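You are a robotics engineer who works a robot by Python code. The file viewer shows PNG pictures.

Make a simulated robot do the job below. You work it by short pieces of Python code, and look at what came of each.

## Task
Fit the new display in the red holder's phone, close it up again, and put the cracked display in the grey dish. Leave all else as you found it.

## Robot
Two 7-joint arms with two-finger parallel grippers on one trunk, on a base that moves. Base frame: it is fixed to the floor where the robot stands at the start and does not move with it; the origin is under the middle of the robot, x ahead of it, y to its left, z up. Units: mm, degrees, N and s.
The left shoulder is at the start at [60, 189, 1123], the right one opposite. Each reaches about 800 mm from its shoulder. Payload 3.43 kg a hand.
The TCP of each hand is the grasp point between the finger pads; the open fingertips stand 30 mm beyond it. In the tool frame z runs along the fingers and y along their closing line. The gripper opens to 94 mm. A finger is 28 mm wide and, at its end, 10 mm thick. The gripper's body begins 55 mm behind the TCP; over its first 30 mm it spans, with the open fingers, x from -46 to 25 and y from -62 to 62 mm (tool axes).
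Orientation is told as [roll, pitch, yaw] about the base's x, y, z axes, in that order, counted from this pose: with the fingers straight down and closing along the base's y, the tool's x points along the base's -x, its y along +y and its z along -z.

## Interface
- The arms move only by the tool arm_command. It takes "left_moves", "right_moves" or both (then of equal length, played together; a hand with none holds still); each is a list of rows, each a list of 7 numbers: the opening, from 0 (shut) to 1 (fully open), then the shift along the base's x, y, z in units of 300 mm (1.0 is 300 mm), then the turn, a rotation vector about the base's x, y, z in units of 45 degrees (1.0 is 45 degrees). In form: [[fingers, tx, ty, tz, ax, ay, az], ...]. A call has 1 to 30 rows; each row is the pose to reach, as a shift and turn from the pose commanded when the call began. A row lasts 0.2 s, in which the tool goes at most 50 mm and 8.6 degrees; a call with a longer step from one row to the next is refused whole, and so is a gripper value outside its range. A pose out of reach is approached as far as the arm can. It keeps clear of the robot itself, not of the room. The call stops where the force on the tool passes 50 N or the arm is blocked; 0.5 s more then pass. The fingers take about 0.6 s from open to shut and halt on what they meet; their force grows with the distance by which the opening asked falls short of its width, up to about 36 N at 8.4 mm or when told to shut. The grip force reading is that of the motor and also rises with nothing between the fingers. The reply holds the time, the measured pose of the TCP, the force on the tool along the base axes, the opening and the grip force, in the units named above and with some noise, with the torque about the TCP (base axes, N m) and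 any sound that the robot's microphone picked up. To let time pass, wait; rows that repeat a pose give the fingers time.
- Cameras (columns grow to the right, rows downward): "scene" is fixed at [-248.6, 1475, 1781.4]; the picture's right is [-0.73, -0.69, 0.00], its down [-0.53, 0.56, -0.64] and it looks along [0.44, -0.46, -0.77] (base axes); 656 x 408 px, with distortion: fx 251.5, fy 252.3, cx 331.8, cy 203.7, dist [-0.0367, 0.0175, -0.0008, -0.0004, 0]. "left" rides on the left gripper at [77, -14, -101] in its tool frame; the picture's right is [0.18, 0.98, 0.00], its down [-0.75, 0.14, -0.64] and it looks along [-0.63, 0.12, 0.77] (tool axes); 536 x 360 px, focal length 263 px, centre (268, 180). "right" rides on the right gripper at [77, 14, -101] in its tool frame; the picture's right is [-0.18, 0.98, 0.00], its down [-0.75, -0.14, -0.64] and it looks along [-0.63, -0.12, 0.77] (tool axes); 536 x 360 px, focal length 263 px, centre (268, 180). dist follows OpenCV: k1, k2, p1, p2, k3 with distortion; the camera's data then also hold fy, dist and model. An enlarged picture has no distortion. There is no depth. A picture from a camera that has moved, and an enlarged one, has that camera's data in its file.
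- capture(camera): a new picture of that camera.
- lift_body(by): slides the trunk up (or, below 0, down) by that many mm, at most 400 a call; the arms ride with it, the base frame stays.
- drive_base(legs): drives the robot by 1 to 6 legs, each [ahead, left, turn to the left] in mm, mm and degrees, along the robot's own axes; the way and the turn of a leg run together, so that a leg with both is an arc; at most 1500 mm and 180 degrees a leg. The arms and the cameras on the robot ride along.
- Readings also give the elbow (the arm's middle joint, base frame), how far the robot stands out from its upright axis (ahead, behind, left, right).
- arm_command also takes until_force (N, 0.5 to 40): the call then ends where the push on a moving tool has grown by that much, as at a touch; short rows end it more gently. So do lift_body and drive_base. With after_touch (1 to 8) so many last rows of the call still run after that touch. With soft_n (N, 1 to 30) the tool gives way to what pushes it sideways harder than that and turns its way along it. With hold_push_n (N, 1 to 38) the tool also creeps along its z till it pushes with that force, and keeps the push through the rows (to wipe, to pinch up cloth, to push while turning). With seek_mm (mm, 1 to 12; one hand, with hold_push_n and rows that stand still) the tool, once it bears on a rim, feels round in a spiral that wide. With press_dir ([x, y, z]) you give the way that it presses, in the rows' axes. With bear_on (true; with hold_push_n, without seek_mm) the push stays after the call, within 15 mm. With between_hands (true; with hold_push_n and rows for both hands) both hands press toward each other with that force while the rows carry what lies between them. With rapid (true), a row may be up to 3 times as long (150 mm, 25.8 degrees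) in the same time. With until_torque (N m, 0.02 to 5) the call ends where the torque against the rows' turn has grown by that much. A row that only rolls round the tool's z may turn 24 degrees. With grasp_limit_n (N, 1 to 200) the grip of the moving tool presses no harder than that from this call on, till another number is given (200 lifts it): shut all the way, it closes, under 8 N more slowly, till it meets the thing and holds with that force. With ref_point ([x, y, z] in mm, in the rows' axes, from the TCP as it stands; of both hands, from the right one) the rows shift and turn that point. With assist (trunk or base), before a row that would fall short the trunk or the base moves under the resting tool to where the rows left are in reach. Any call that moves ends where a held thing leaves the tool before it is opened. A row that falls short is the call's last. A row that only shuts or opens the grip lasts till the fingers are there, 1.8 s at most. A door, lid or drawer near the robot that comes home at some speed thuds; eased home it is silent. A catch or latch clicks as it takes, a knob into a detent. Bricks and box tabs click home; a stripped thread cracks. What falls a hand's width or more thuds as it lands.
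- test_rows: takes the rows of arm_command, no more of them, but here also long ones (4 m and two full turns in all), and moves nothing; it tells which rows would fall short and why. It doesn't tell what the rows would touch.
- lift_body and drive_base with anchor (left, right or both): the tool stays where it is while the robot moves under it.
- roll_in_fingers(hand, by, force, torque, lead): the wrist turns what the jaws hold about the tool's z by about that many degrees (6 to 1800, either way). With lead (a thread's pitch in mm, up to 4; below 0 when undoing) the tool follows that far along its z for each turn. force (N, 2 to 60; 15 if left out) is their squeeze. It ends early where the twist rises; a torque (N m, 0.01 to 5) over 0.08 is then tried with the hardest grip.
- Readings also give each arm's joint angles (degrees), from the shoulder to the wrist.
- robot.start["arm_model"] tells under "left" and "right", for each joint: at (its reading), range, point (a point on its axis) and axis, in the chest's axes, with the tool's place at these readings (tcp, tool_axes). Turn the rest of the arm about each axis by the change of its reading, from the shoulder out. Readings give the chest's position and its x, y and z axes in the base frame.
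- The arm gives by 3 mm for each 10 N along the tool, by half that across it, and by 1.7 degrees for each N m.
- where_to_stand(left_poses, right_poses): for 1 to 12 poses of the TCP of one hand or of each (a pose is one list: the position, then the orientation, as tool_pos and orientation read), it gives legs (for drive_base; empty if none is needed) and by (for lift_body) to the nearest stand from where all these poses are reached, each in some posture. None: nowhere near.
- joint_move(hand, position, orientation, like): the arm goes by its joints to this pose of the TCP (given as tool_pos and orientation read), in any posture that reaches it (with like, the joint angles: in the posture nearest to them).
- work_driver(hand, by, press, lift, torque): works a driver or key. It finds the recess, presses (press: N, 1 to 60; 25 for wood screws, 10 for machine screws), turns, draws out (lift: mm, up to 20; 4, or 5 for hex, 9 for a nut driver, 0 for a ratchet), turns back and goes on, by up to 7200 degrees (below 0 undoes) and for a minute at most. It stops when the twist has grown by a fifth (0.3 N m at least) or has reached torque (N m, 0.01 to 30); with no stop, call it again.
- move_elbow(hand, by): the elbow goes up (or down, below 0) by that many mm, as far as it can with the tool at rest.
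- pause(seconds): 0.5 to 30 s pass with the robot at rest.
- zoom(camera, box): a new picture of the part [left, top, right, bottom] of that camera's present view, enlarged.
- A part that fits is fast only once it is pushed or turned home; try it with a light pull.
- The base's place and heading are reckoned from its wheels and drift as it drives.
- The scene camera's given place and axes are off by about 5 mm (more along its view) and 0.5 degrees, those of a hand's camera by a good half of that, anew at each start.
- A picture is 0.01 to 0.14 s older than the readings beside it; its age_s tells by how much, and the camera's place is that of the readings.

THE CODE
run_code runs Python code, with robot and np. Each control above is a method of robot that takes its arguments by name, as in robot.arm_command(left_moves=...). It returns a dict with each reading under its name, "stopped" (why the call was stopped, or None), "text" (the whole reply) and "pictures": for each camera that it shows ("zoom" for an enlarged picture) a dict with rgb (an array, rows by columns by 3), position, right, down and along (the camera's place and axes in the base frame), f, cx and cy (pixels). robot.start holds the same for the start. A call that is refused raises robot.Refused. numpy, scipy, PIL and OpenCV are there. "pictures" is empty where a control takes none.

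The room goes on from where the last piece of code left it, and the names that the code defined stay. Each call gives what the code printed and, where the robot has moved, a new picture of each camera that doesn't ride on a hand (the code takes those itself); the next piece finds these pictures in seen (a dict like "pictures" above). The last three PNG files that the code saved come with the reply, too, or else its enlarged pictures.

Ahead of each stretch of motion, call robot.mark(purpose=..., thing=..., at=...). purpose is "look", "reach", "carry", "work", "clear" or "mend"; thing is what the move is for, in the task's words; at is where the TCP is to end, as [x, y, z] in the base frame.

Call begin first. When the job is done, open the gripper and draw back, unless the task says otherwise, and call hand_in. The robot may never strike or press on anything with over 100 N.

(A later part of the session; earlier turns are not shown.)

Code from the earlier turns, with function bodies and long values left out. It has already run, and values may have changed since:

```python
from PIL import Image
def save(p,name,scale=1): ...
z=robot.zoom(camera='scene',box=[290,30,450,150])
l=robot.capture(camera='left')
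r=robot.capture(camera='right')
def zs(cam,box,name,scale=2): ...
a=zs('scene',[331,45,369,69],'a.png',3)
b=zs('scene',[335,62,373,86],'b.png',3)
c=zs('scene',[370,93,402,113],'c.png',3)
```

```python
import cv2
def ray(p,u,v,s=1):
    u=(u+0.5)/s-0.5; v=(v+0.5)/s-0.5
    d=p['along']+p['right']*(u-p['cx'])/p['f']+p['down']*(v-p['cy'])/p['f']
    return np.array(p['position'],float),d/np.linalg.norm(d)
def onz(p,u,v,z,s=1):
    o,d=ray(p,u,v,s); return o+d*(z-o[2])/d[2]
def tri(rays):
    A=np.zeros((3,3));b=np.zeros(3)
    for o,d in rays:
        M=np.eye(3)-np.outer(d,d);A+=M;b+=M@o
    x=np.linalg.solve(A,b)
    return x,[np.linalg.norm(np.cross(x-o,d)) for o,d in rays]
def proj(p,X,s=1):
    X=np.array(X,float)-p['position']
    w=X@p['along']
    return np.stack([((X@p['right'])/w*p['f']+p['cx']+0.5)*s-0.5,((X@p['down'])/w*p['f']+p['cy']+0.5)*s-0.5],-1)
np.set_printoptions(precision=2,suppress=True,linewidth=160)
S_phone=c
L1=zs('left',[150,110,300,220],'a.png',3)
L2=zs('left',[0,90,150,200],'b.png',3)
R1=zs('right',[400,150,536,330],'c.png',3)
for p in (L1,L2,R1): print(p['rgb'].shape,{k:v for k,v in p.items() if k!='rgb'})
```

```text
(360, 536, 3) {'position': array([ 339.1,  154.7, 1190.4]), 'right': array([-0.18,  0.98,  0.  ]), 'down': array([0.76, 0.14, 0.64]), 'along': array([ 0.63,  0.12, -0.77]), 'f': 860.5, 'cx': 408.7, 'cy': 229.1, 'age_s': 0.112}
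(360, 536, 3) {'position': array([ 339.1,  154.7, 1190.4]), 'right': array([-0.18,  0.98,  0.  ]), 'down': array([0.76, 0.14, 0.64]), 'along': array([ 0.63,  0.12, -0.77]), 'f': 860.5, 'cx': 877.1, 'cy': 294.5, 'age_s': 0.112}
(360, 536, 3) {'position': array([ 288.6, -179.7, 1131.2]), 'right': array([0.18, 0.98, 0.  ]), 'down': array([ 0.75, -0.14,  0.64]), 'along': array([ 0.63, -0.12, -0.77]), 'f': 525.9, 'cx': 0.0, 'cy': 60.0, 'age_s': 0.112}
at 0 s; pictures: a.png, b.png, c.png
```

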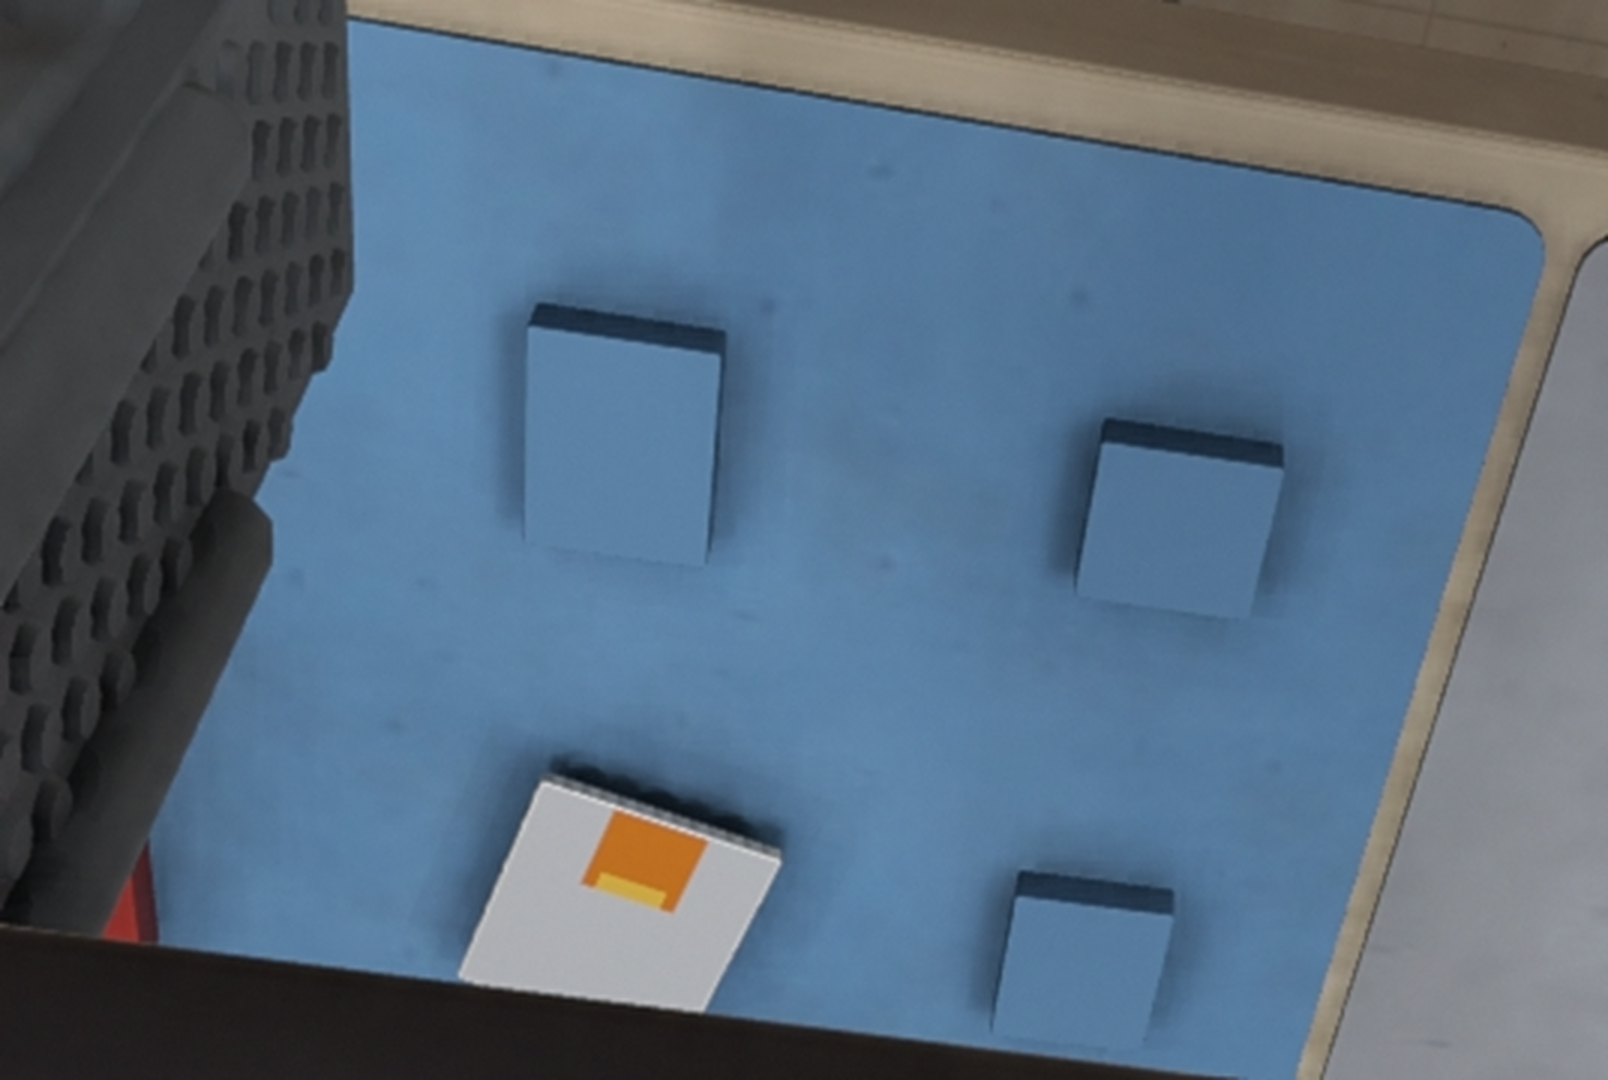

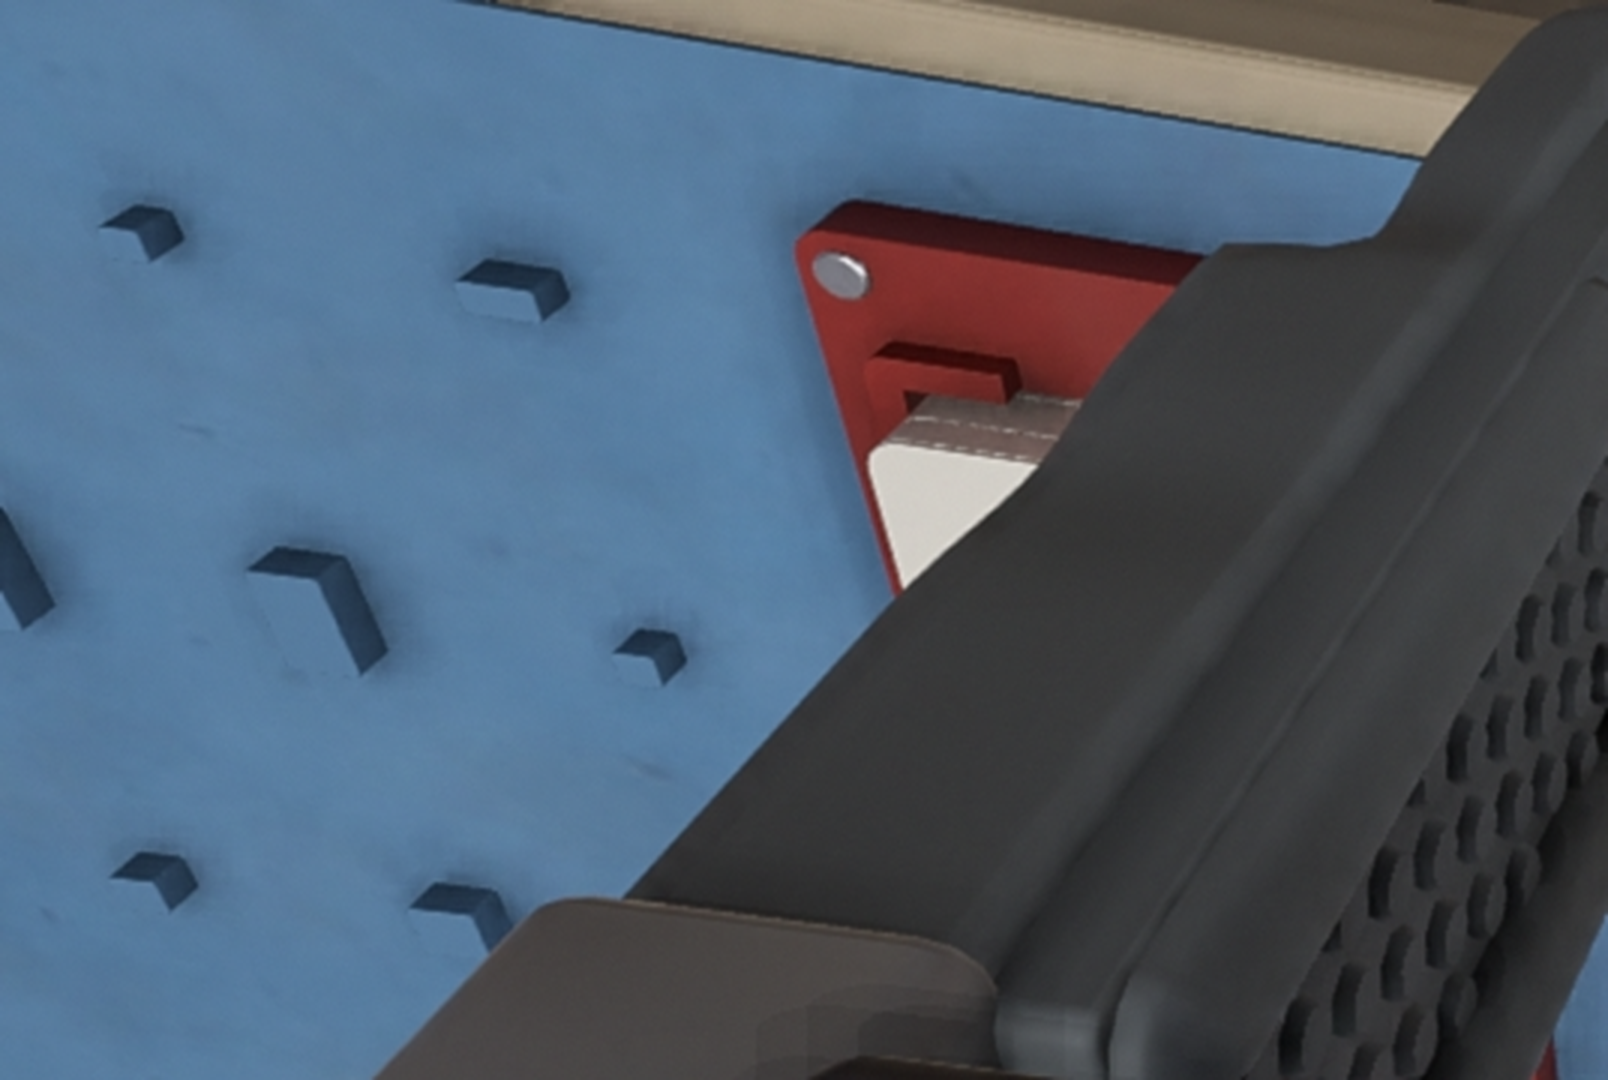

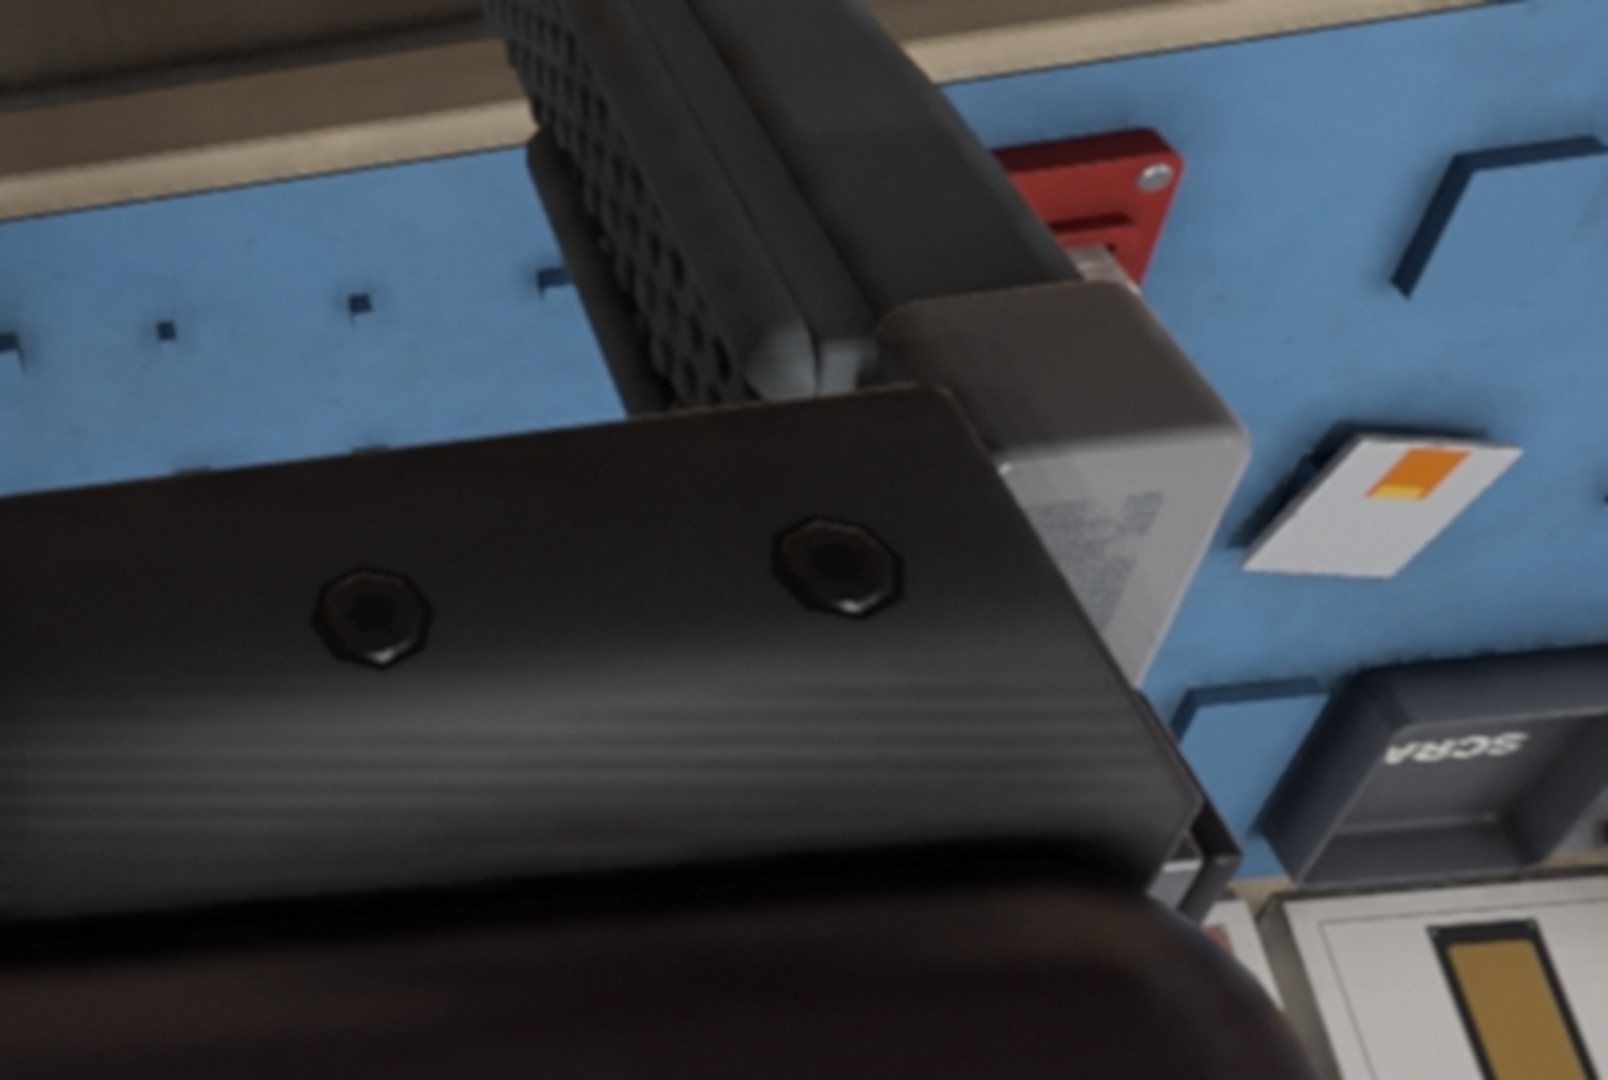

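```python
S=S_phone
pts={'d_nr':[(S,458,848),(L1,543,781),(R1,1360,438)],
     'd_nl':[(S,228,925),(L1,780,860),(R1,1521,451)],
     'd_fr':[(S,245,684),(L1,460,975),(R1,1245,570)],
     'd_fl':[(S,18,763),(R1,1390,577)],
     'scr_nr':[(S,1617,701),(L2,839,276)],
     'scr_nl':[(S,1340,891),(R1,1155,177)],
     'pedA_nl':[(S,853,1146),(L1,719,353)],
     'pedA_nl_b':[(S,843,1186),(L1,725,333)],
     'pedA_nr':[(S,964,1070),(L1,529,324),(R1,1475,170)],
     }
for k,v in pts.items():
    x,e=tri([ray(p,u,w,3) for p,u,w in v]); print(k,x,np.array(e))
    if len(v)==3: 
        x,e=tri([ray(p,u,w,3) for p,u,w in v[1:]]); print('   hands',x,np.array(e))
```

```text
d_nr [641.82  95.6  871.78] [1.42 1.48 2.47]
   hands [643.55  96.1  871.14] [1.82 1.82]
d_nl [653.05 135.75 872.13] [1.47 1.72 2.98]
   hands [654.45 136.17 871.88] [2.29 2.29]
d_fr [690.92  82.36 873.26] [0.94 2.01 2.82]
   hands [691.99  82.58 873.02] [2.38 2.38]
d_fl [702.89 121.45 873.22] [1.92 1.92]
scr_nr [537.01 -49.14 875.39] [0.36 0.36]
scr_nl [539.93  19.62 874.61] [2.45 2.45]
pedA_nl [552.04 120.26 870.31] [0.31 0.31]
pedA_nl_b [552.62 120.21 863.86] [0.37 0.37]
pedA_nr [554.8   91.23 869.45] [1.73 2.05 3.24]
   hands [556.47  91.86 868.69] [2.49 2.49]
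at 0 s; pictures: none, as the robot has not moved
```

```python
from PIL import ImageDraw
def rect(p,z,x0,x1,y0,y1,res=0.25,grid=10,name=None,lab=True):
    # top-down: up = +x, left = +y
    xs=np.arange(x1,x0,-res); ys=np.arange(y1,y0,-res)
    X,Y=np.meshgrid(xs,ys,indexing='ij')
    uv=proj(p,np.stack([X,Y,np.full_like(X,z)],-1)).astype(np.float32)
    im=cv2.remap(p['rgb'],uv[...,0],uv[...,1],cv2.INTER_CUBIC)
    I=Image.fromarray(im)
    if name:
        J=I.copy(); d=ImageDraw.Draw(J)
        if grid:
            for x in np.arange(np.ceil(x0/grid)*grid,x1,grid):
                r=(x1-x)/res; d.line([(0,r),(14,r)],fill=(255,255,0)); d.text((16,r-5),'%g'%x,fill=(255,255,0))
                for y in np.arange(np.ceil(y0/grid)*grid,y1,grid):
                    c=(y1-y)/res; d.line([(c-2,r),(c+2,r)],fill=(255,255,0)); d.line([(c,r-2),(c,r+2)],fill=(255,255,0))
            for y in np.arange(np.ceil(y0/grid)*grid,y1,grid):
                c=(y1-y)/res; d.line([(c,0),(c,14)],fill=(255,255,0)); d.text((c-8,16),'%g'%y,fill=(255,255,0))
        J.save(name)
    return im
Sm=robot.zoom(camera='scene',box=[338,75,424,129])['pictures']['zoom']
rect(Sm,870,490,900,-260,280,0.33,20,'a.png')
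for u,v in [(578,418),(803,279),(1522,578),(1305,728)]:
    print([onz(S,u,v,z,3) for z in (888,892,896)])
```

```text
[array([685.4 ,   9.86, 888.  ]), array([681.22,  16.42, 892.  ]), array([677.03,  22.98, 896.  ])]
[array([685.75, -47.8 , 888.  ]), array([681.57, -40.98, 892.  ]), array([677.39, -34.17, 896.  ])]
[array([555.52, -47.83, 888.  ]), array([551.92, -41.01, 892.  ]), array([548.32, -34.19, 896.  ])]
[array([554.44,   9.82, 888.  ]), array([550.84,  16.38, 892.  ]), array([547.25,  22.94, 896.  ])]
at 0 s; pictures: a.png
```

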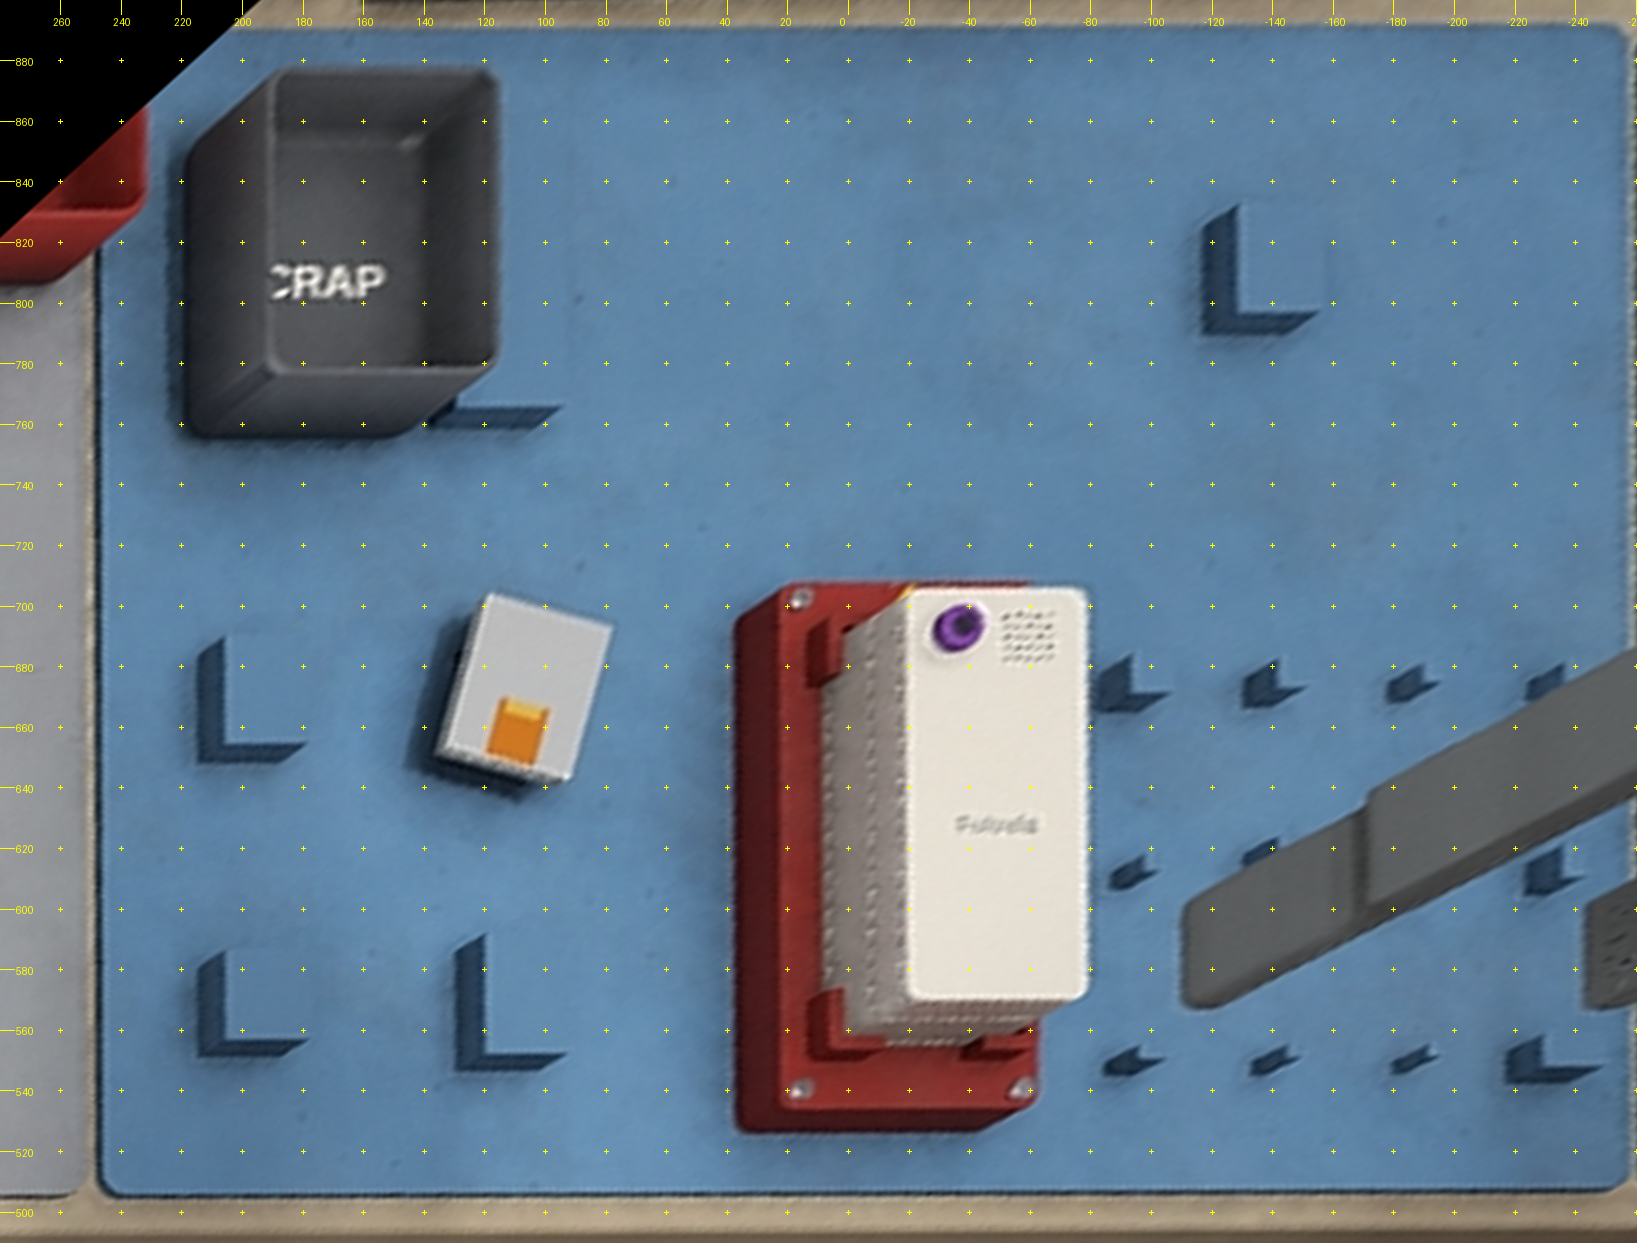

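```python
lp=[[617,-14,905,0,0,0],[660,-14,990,0,0,0],[805,180,915,0,0,0],[805,180,980,0,0,0],[572,106,900,0,0,0],[571,192,900,0,0,0],[790,-40,900,0,0,0],[790,40,970,0,0,0]]
rp=[[617,-14,905,0,0,0],[580,-14,905,0,0,0],[790,-143,900,0,0,0],[790,-143,970,0,0,0]]
w=robot.where_to_stand(left_poses=lp,right_poses=rp); print(w)
print({k:v for k,v in robot.capture(camera='left').items() if k!='pictures'})
a=zs('scene',[380,60,560,260],'a.png',2)
```

```text
{'stopped': None, 'text': 'legs: [[300.0, -75.0, 0.0]]\nby: 0.0', 'legs': [[300.0, -75.0, 0.0]], 'by': 0.0, 'pictures': {}}
{'stopped': None, 'text': 'taken', 'taken': ''}
at 0 s; pictures: scene, a.png
```

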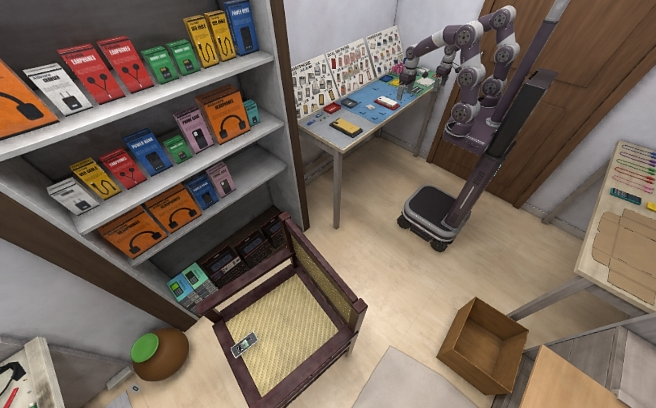

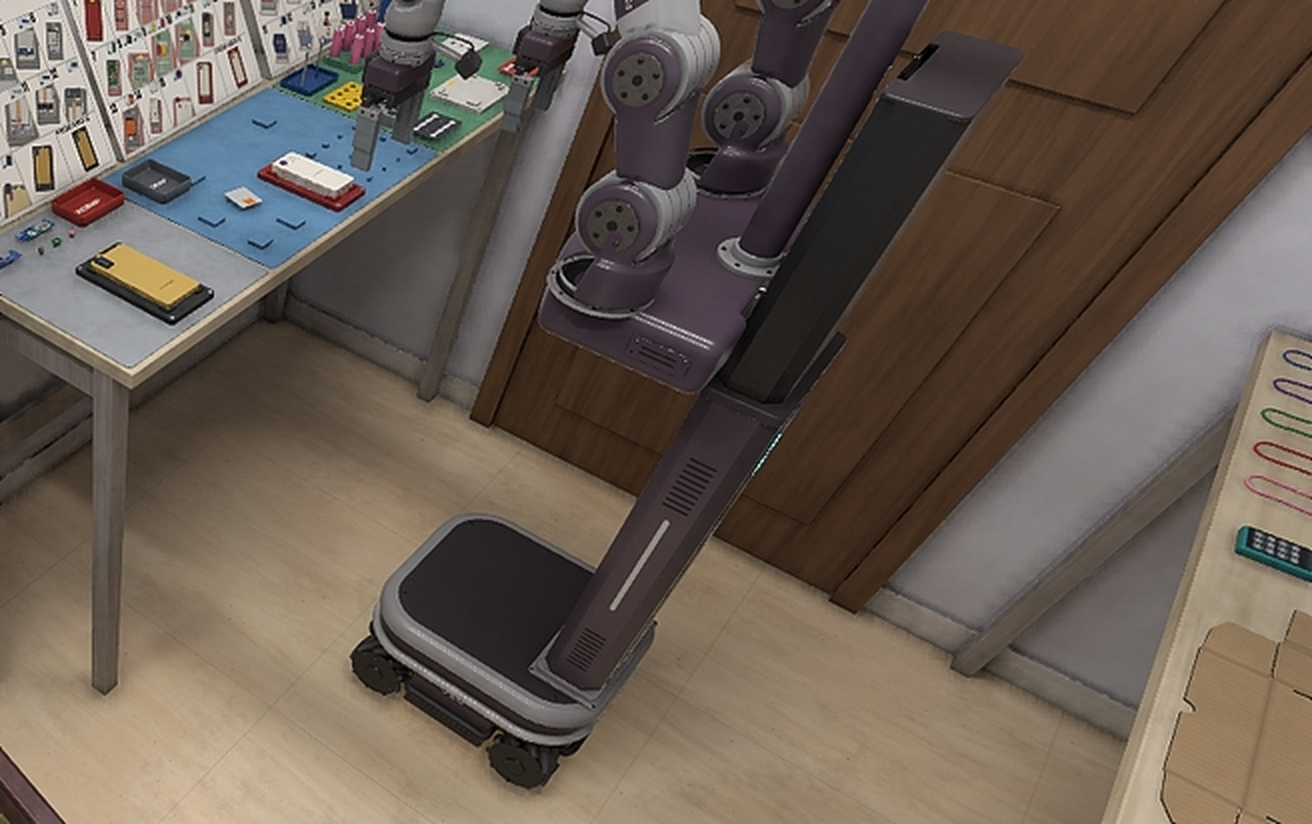

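```python
robot.mark(purpose='reach',thing="red holder's phone",at=[700,93,1087])
st=robot.drive_base(legs=[[285,-75,0]])
print(st['text'])
l=robot.capture(camera='left')['pictures']['left']; r=robot.capture(camera='right')['pictures']['right']
save(l,'l.png',2); save(r,'r.png',2)
print(l['position'],r['position'])
```

```text
time: 1.9
left_tool_pos: [703.9, 93.3, 1088.7]
left_orientation: [0.2, 0.4, 0.0]
left_force: [0.2, 0.0, 0.1]
left_torque: [0.01, 0.01, 0.01]
left_grip_width: 94.0
left_gripper_force: 0.1
left_joint angles: [-3.2, 13.6, 1.0, 110.4, 0.0, 55.0, 3.2]
left_elbow: [457.6, 109.2, 1423.4]
right_tool_pos: [653.8, -268.0, 1029.3]
right_orientation: [0.1, 0.3, 0.0]
right_force: [0.4, 0.6, -0.3]
right_torque: [0.01, 0.06, 0.01]
right_grip_width: 93.9
right_gripper_force: 0.0
right_joint angles: [0.7, 3.8, 16.6, 118.5, 0.0, 41.0, -0.8]
right_elbow: [444.1, -265.0, 1418.1]
trunk travel left (down, up): [-695.0, 295.0]
robot x, y, heading: [287.1, -76.8, 0.0]
stands out: [464.0, 244.0, 257.0, 256.0]
chest position: [291.6, -75.0, 1122.0]
chest axes: [[1.0, 0.0004, -0.0053], [-0.0004, 1.0, 0.0008], [0.0053, -0.0008, 1.0]]
[ 626.    80.9 1190.6] [ 577.  -253.7 1132.1]
at 2 s; pictures: scene, l.png, r.png
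```

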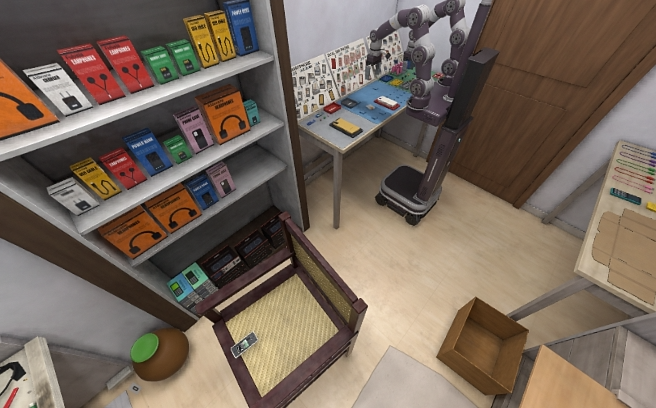

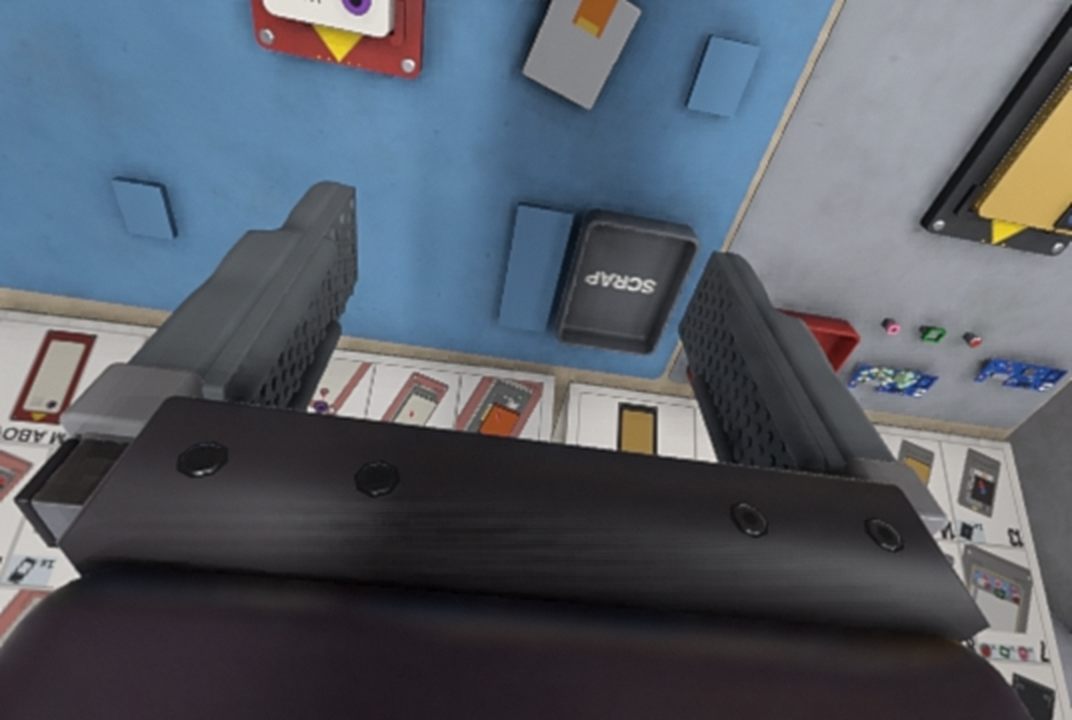

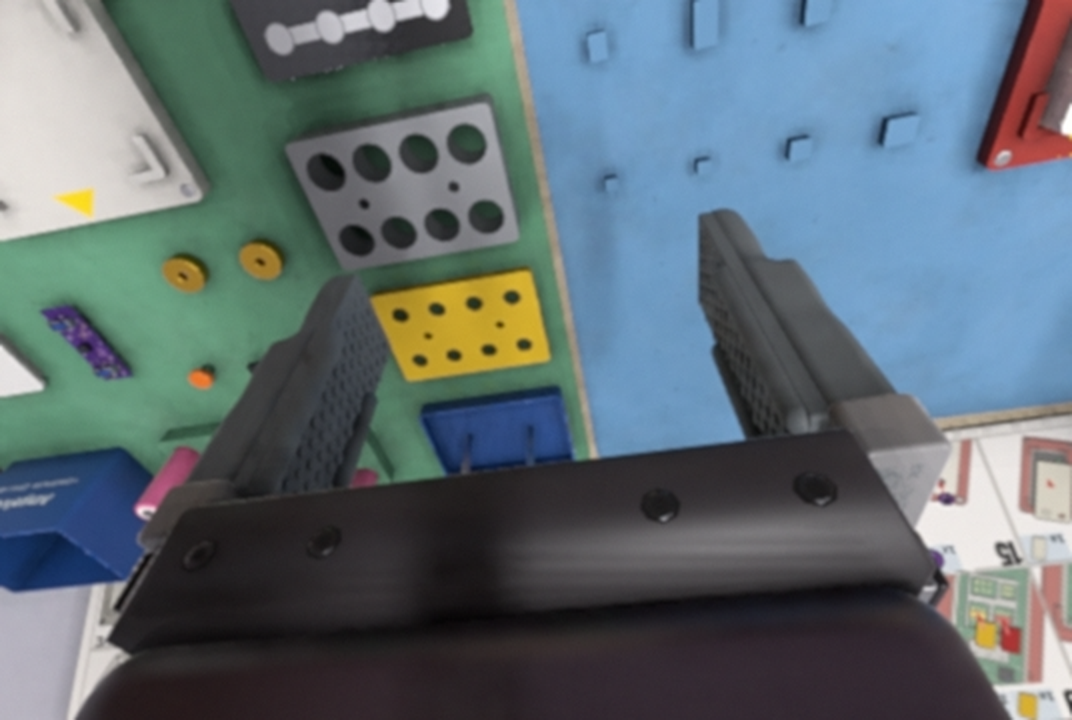

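```python
def hires(cam,k=4,box=(0,0,536,270)):
    base=robot.capture(camera=cam)['pictures'][cam]
    w,h=536/k,360/k
    x0,y0,x1,y1=box
    nx=int(np.ceil((x1-x0)/w-1e-6)); ny=int(np.ceil((y1-y0)/h-1e-6))
    W,H=int(round((x1-x0)*k)),int(round((y1-y0)*k))
    out=np.zeros((H,W,3),np.uint8)
    F=base['f']*k; CX=(base['cx']-x0)*k; CY=(base['cy']-y0)*k
    for j in range(ny):
        for i in range(nx):
            bx=min(x0+i*w,536-w); by=min(y0+j*h,360-h)
            z=robot.zoom(camera=cam,box=[bx,by,bx+w,by+h])['pictures']['zoom']
            s=F/z['f']
            M=np.array([[s,0,CX-z['cx']*s],[0,s,CY-z['cy']*s]])
            t=cv2.warpAffine(z['rgb'],M,(W,H),flags=cv2.INTER_LINEAR,borderMode=cv2.BORDER_REPLICATE)
            m=cv2.warpAffine(np.ones(z['rgb'].shape[:2],np.uint8),M,(W,H),flags=cv2.INTER_NEAREST)>0
            out[m]=t[m]
    p=dict(base); p.update(rgb=out,f=F,cx=CX,cy=CY)
    return p
import time
t=time.time()
HL0=hires('left',4); print(time.time()-t)
save(HL0,'a.png')
z=robot.zoom(camera='left',box=[190,170,290,230])['pictures']['zoom']
Image.fromarray(z['rgb'][::-1,::-1]).resize((1608,1080),Image.LANCZOS).save('b.png')
print({k:v for k,v in z.items() if k!='rgb'})
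z=robot.zoom(camera='right',box=[446,270,536,360])['pictures']['zoom']
Image.fromarray(z['rgb'][::-1,::-1]).resize((1608,1080),Image.LANCZOS).save('c.png')
z=robot.zoom(camera='left',box=[134,90,268,180])['pictures']['zoom'];print({k:v for k,v in z.items() if k!='rgb'})
```

```text
7.732954025268555
{'position': array([ 626. ,   80.9, 1190.6]), 'right': array([-0.18,  0.98,  0.  ]), 'down': array([0.76, 0.14, 0.64]), 'along': array([ 0.63,  0.12, -0.77]), 'f': 1409.3, 'cx': 418.1, 'cy': 72.8, 'age_s': 0.095}
{'position': array([ 626. ,   80.9, 1190.6]), 'right': array([-0.18,  0.98,  0.  ]), 'down': array([0.76, 0.14, 0.64]), 'along': array([ 0.63,  0.12, -0.77]), 'f': 1051.7, 'cx': 536.0, 'cy': 360.0, 'age_s': 0.095}
at 2 s; pictures: b.png, c.png
```

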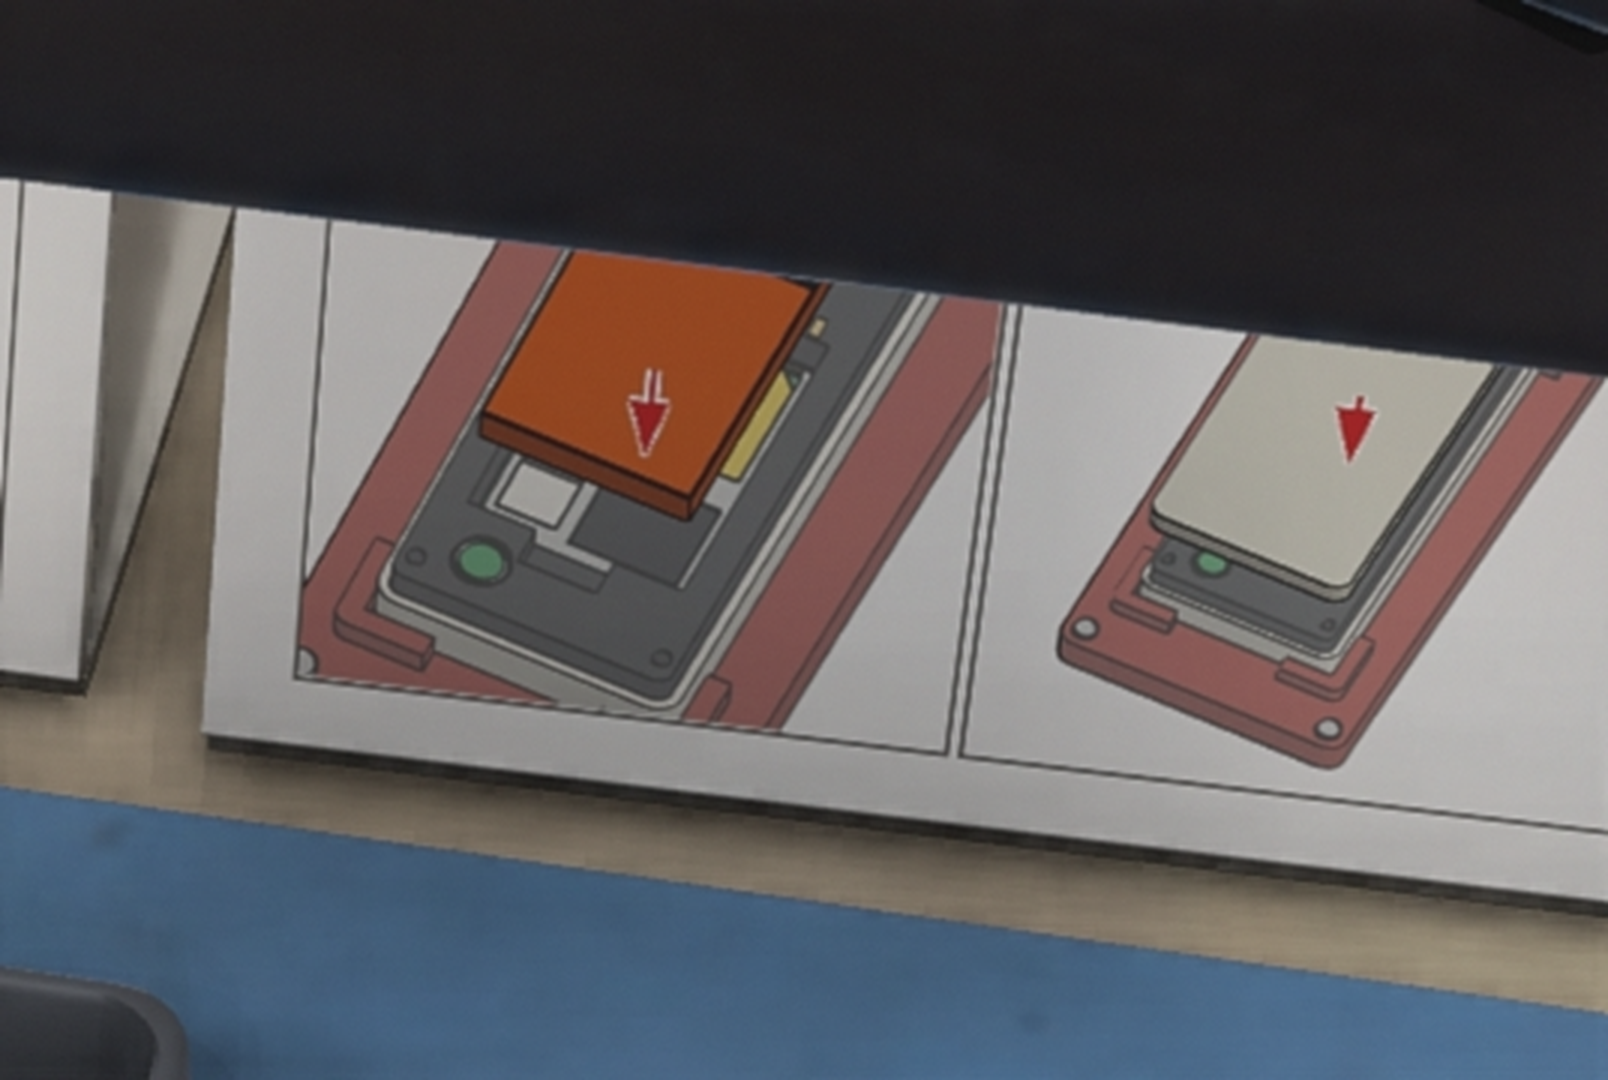

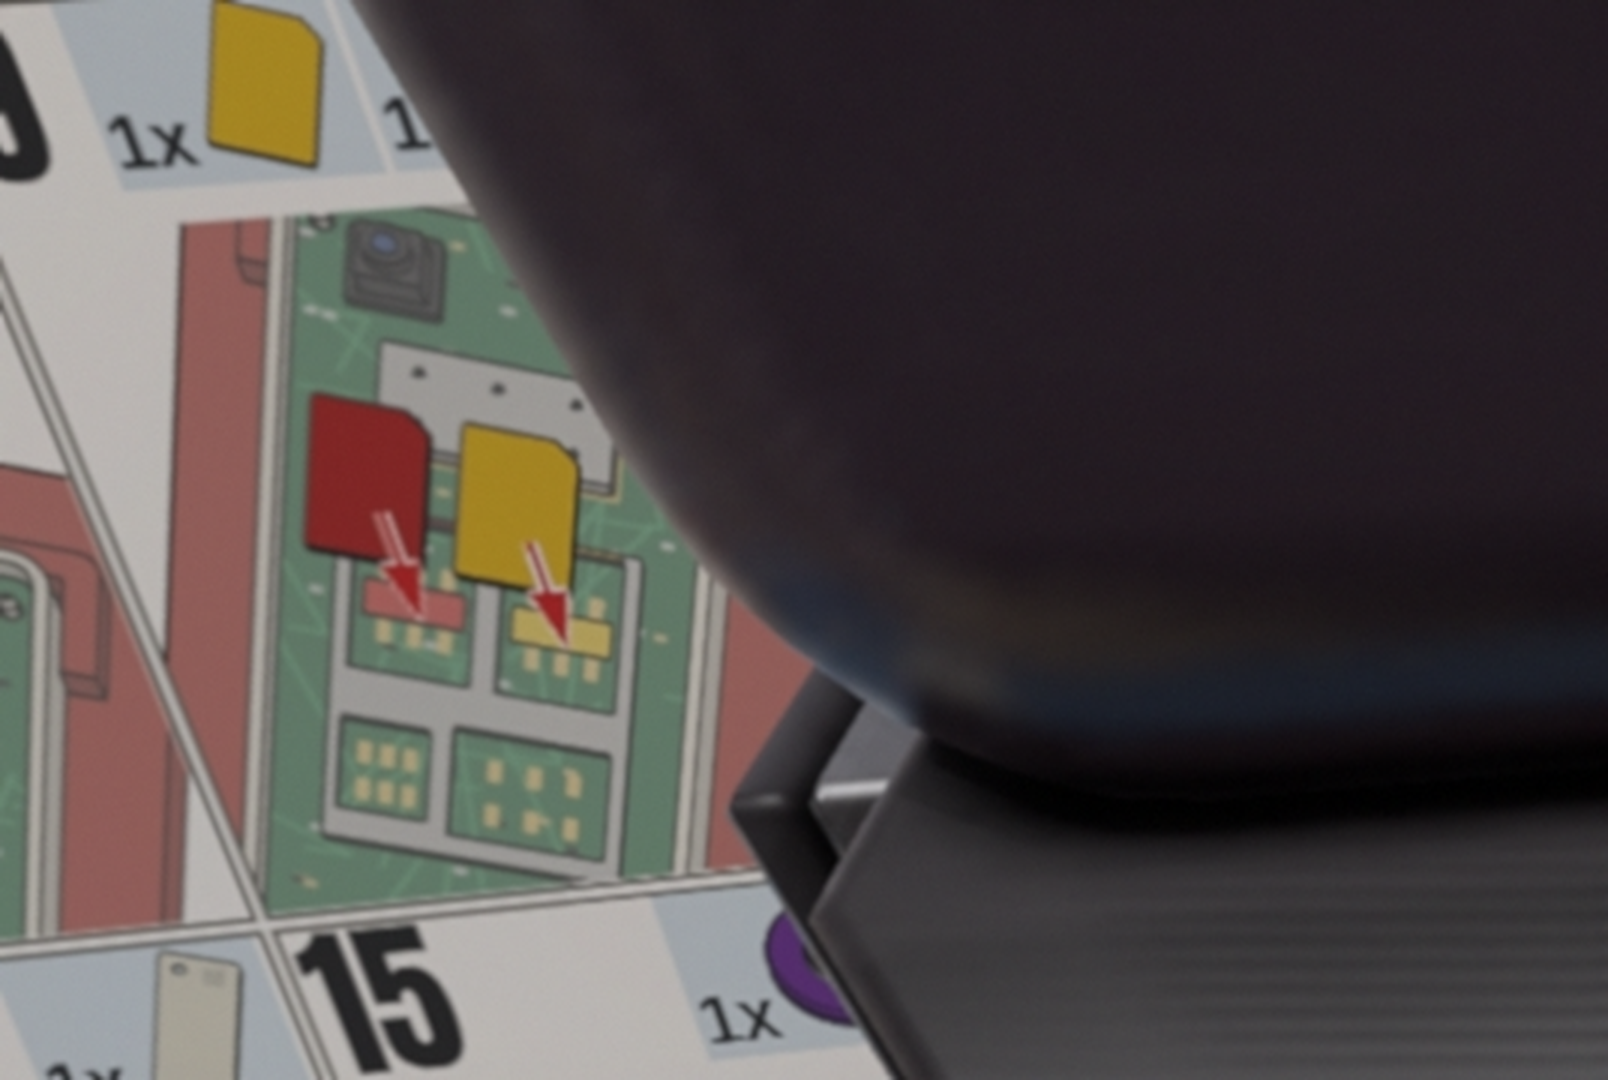

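```python
rect(HL0,870,640,900,-180,260,0.28,20,'a.png')
print(HL0['right'].round(5).tolist(),HL0['down'].round(5).tolist(),HL0['along'].round(5).tolist(),HL0['f'])
```

```text
[-0.1847, 0.9828, 0.0014] [0.7563, 0.1412, 0.6388] [0.6276, 0.1191, -0.7693] 1051.6
at 2 s; pictures: a.png
```

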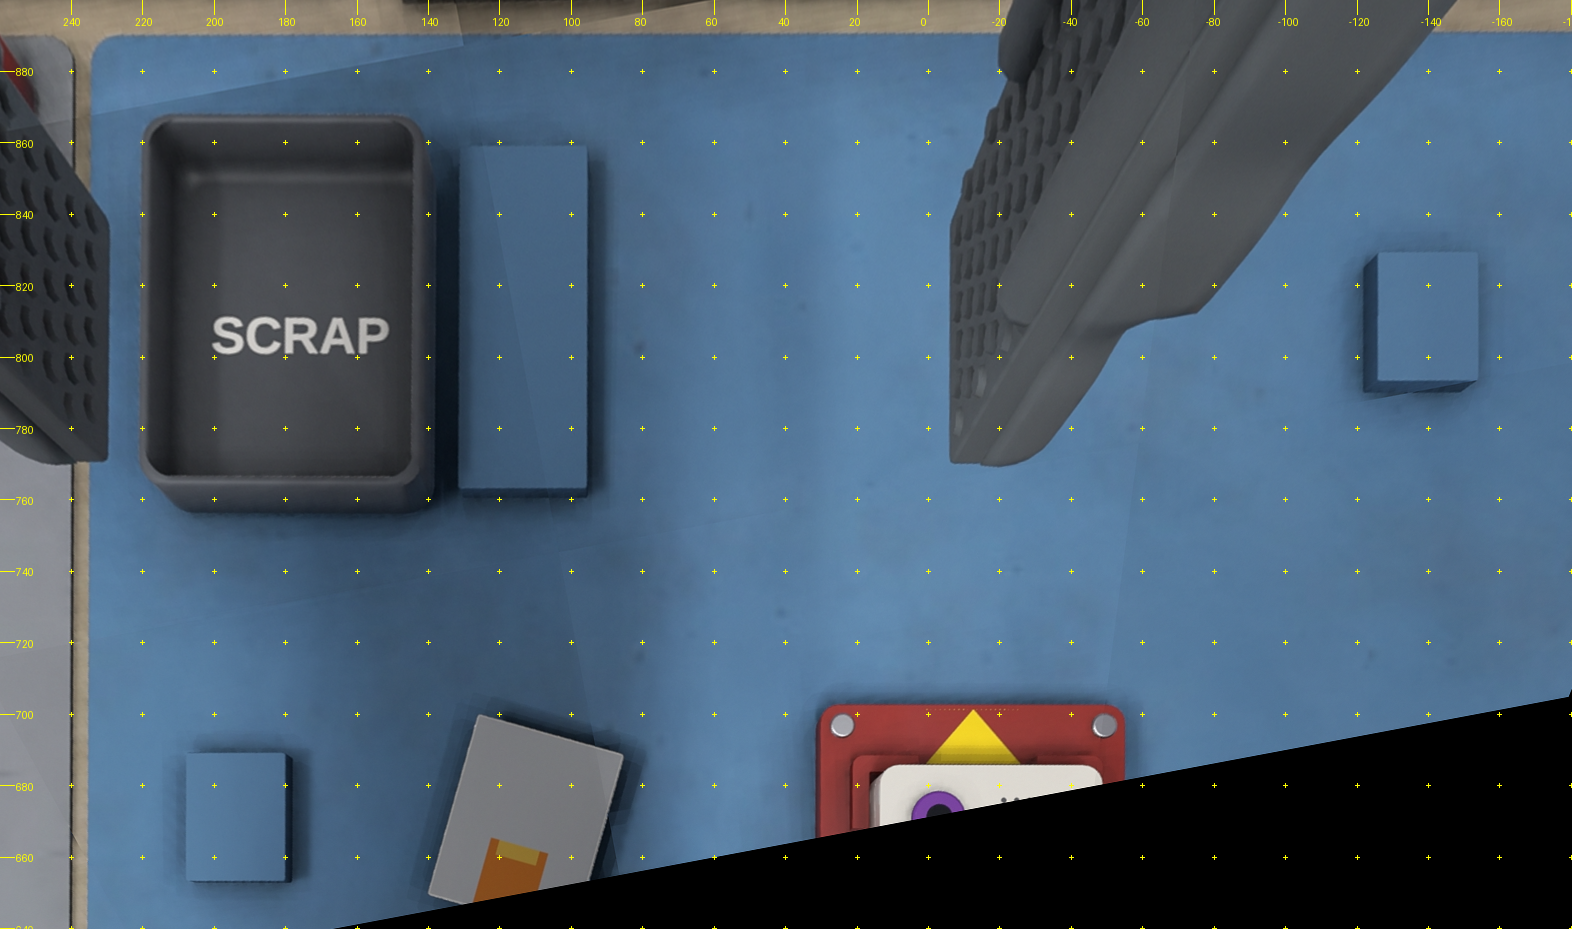

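```python
from scipy.spatial.transform import Rotation as Rot
from scipy.interpolate import PchipInterpolator
ST={'s':st}
def P(h='left'): return np.array(ST['s'][h+'_tool_pos'],float)
def O(h='left'): return np.array(ST['s'][h+'_orientation'],float)
def Rm(o): return Rot.from_euler('xyz',o,degrees=True)
GR={'left':1.0,'right':1.0}
def show(s,h='left'):
    print('t',s['time'],h,'pos',s[h+'_tool_pos'],'ori',s[h+'_orientation'],'F',s[h+'_force'],'T',s[h+'_torque'],'w',s[h+'_grip_width'],'gf',s[h+'_gripper_force'],'stopped',s['stopped'])
    known=('time','left_','right_','trunk travel','robot x','stands out','chest ')
    for ln in s['text'].split('\n'):
        if not ln.startswith(known): print('   >>',ln)
def mkrows(h,wps,ori=None,grip=None,v=40,n=None,hold=0,gspan=(0,1),ospan=(0,1),rnd=12):
    p0=P(h); W=[p0]+[np.array(w,float) for w in wps]
    # dense polyline with rounded corners
    pts=[W[0]]
    for i in range(1,len(W)-1):
        a,b,c=W[i-1],W[i],W[i+1]
        ra=min(rnd,np.linalg.norm(b-a)*0.5); rc=min(rnd,np.linalg.norm(c-b)*0.5)
        A=b+(a-b)/np.linalg.norm(a-b)*ra; C=b+(c-b)/np.linalg.norm(c-b)*rc
        for t in np.linspace(0,1,9): pts.append((1-t)**2*A+2*t*(1-t)*b+t*t*C)
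    pts.append(W[-1]); pts=np.array(pts)
    s=np.r_[0,np.cumsum(np.linalg.norm(np.diff(pts,axis=0),axis=1)+1e-9)]
    rv=np.zeros(3) if ori is None else (Rm(ori)*Rm(O(h)).inv()).as_rotvec(degrees=True)
    if n is None: n=int(max(2,np.ceil(s[-1]*1.5/v),np.ceil(np.linalg.norm(rv)*1.5/7.5/(ospan[1]-ospan[0]))))
    g0=GR[h]; g1=g0 if grip is None else grip/94.
    rows=[]
    sm=lambda t:(lambda u:u*u*(3-2*u))(min(1,max(0,t)))
    for i in range(1,n+1):
        u=sm(i/n)
        q=np.array([np.interp(u*s[-1],s,pts[:,k]) for k in range(3)])-p0
        ug=min(1,max(0,(i/n-gspan[0])/(gspan[1]-gspan[0]))); uo=sm((i/n-ospan[0])/(ospan[1]-ospan[0]))
        rows.append([float(g0+(g1-g0)*ug)]+list(map(float,q/300))+list(map(float,rv*uo/45)))
    rows+= [rows[-1]]*hold
    return rows
def run(h,rows,quiet=False,**kw):
    s=robot.arm_command(**{h+'_moves':rows},**kw); ST['s']=s; GR[h]=rows[-1][0]
    if not quiet: show(s,h)
    return s
def go(h,wps,ori=None,grip=None,v=40,n=None,hold=0,gspan=(0,1),ospan=(0,1),rnd=12,**kw):
    return run(h,mkrows(h,wps,ori,grip,v,n,hold,gspan,ospan,rnd),**kw)
tgt=[600,-12,985]
rows=mkrows('left',[tgt],ori=[0,0,0])
print(robot.test_rows(left_moves=rows)['text'])
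robot.mark(purpose='reach',thing='back cover of the phone',at=tgt)
s=run('left',rows)
print(s['left_joint angles'],s['chest position'],s['chest axes'],s['pictures'].keys())
HL1=hires('left',4,(67,0,469,270)); save(HL1,'a.png')
print(HL1['position'])
```

```text
every row is in reach
t 4.0 left pos [597.1, -10.8, 985.5] ori [0.0, -0.3, 0.1] F [0.2, -0.6, 0.6] T [0.03, 0.02, 0.02] w 94.0 gf 0.0 stopped None
   >> left joints allow a turn about the tool's z of: [200.0, -140.0]
[-26.7, 9.4, 13.1, 128.9, -0.5, 28.3, 27.2] [287.0, -74.8, 1123.8] [[1.0, 0.0003, -0.001], [-0.0003, 1.0, 0.0004], [0.001, -0.0004, 1.0]] dict_keys([])
[ 519.5  -23.9 1087.5]
at 4 s; pictures: scene, a.png
```

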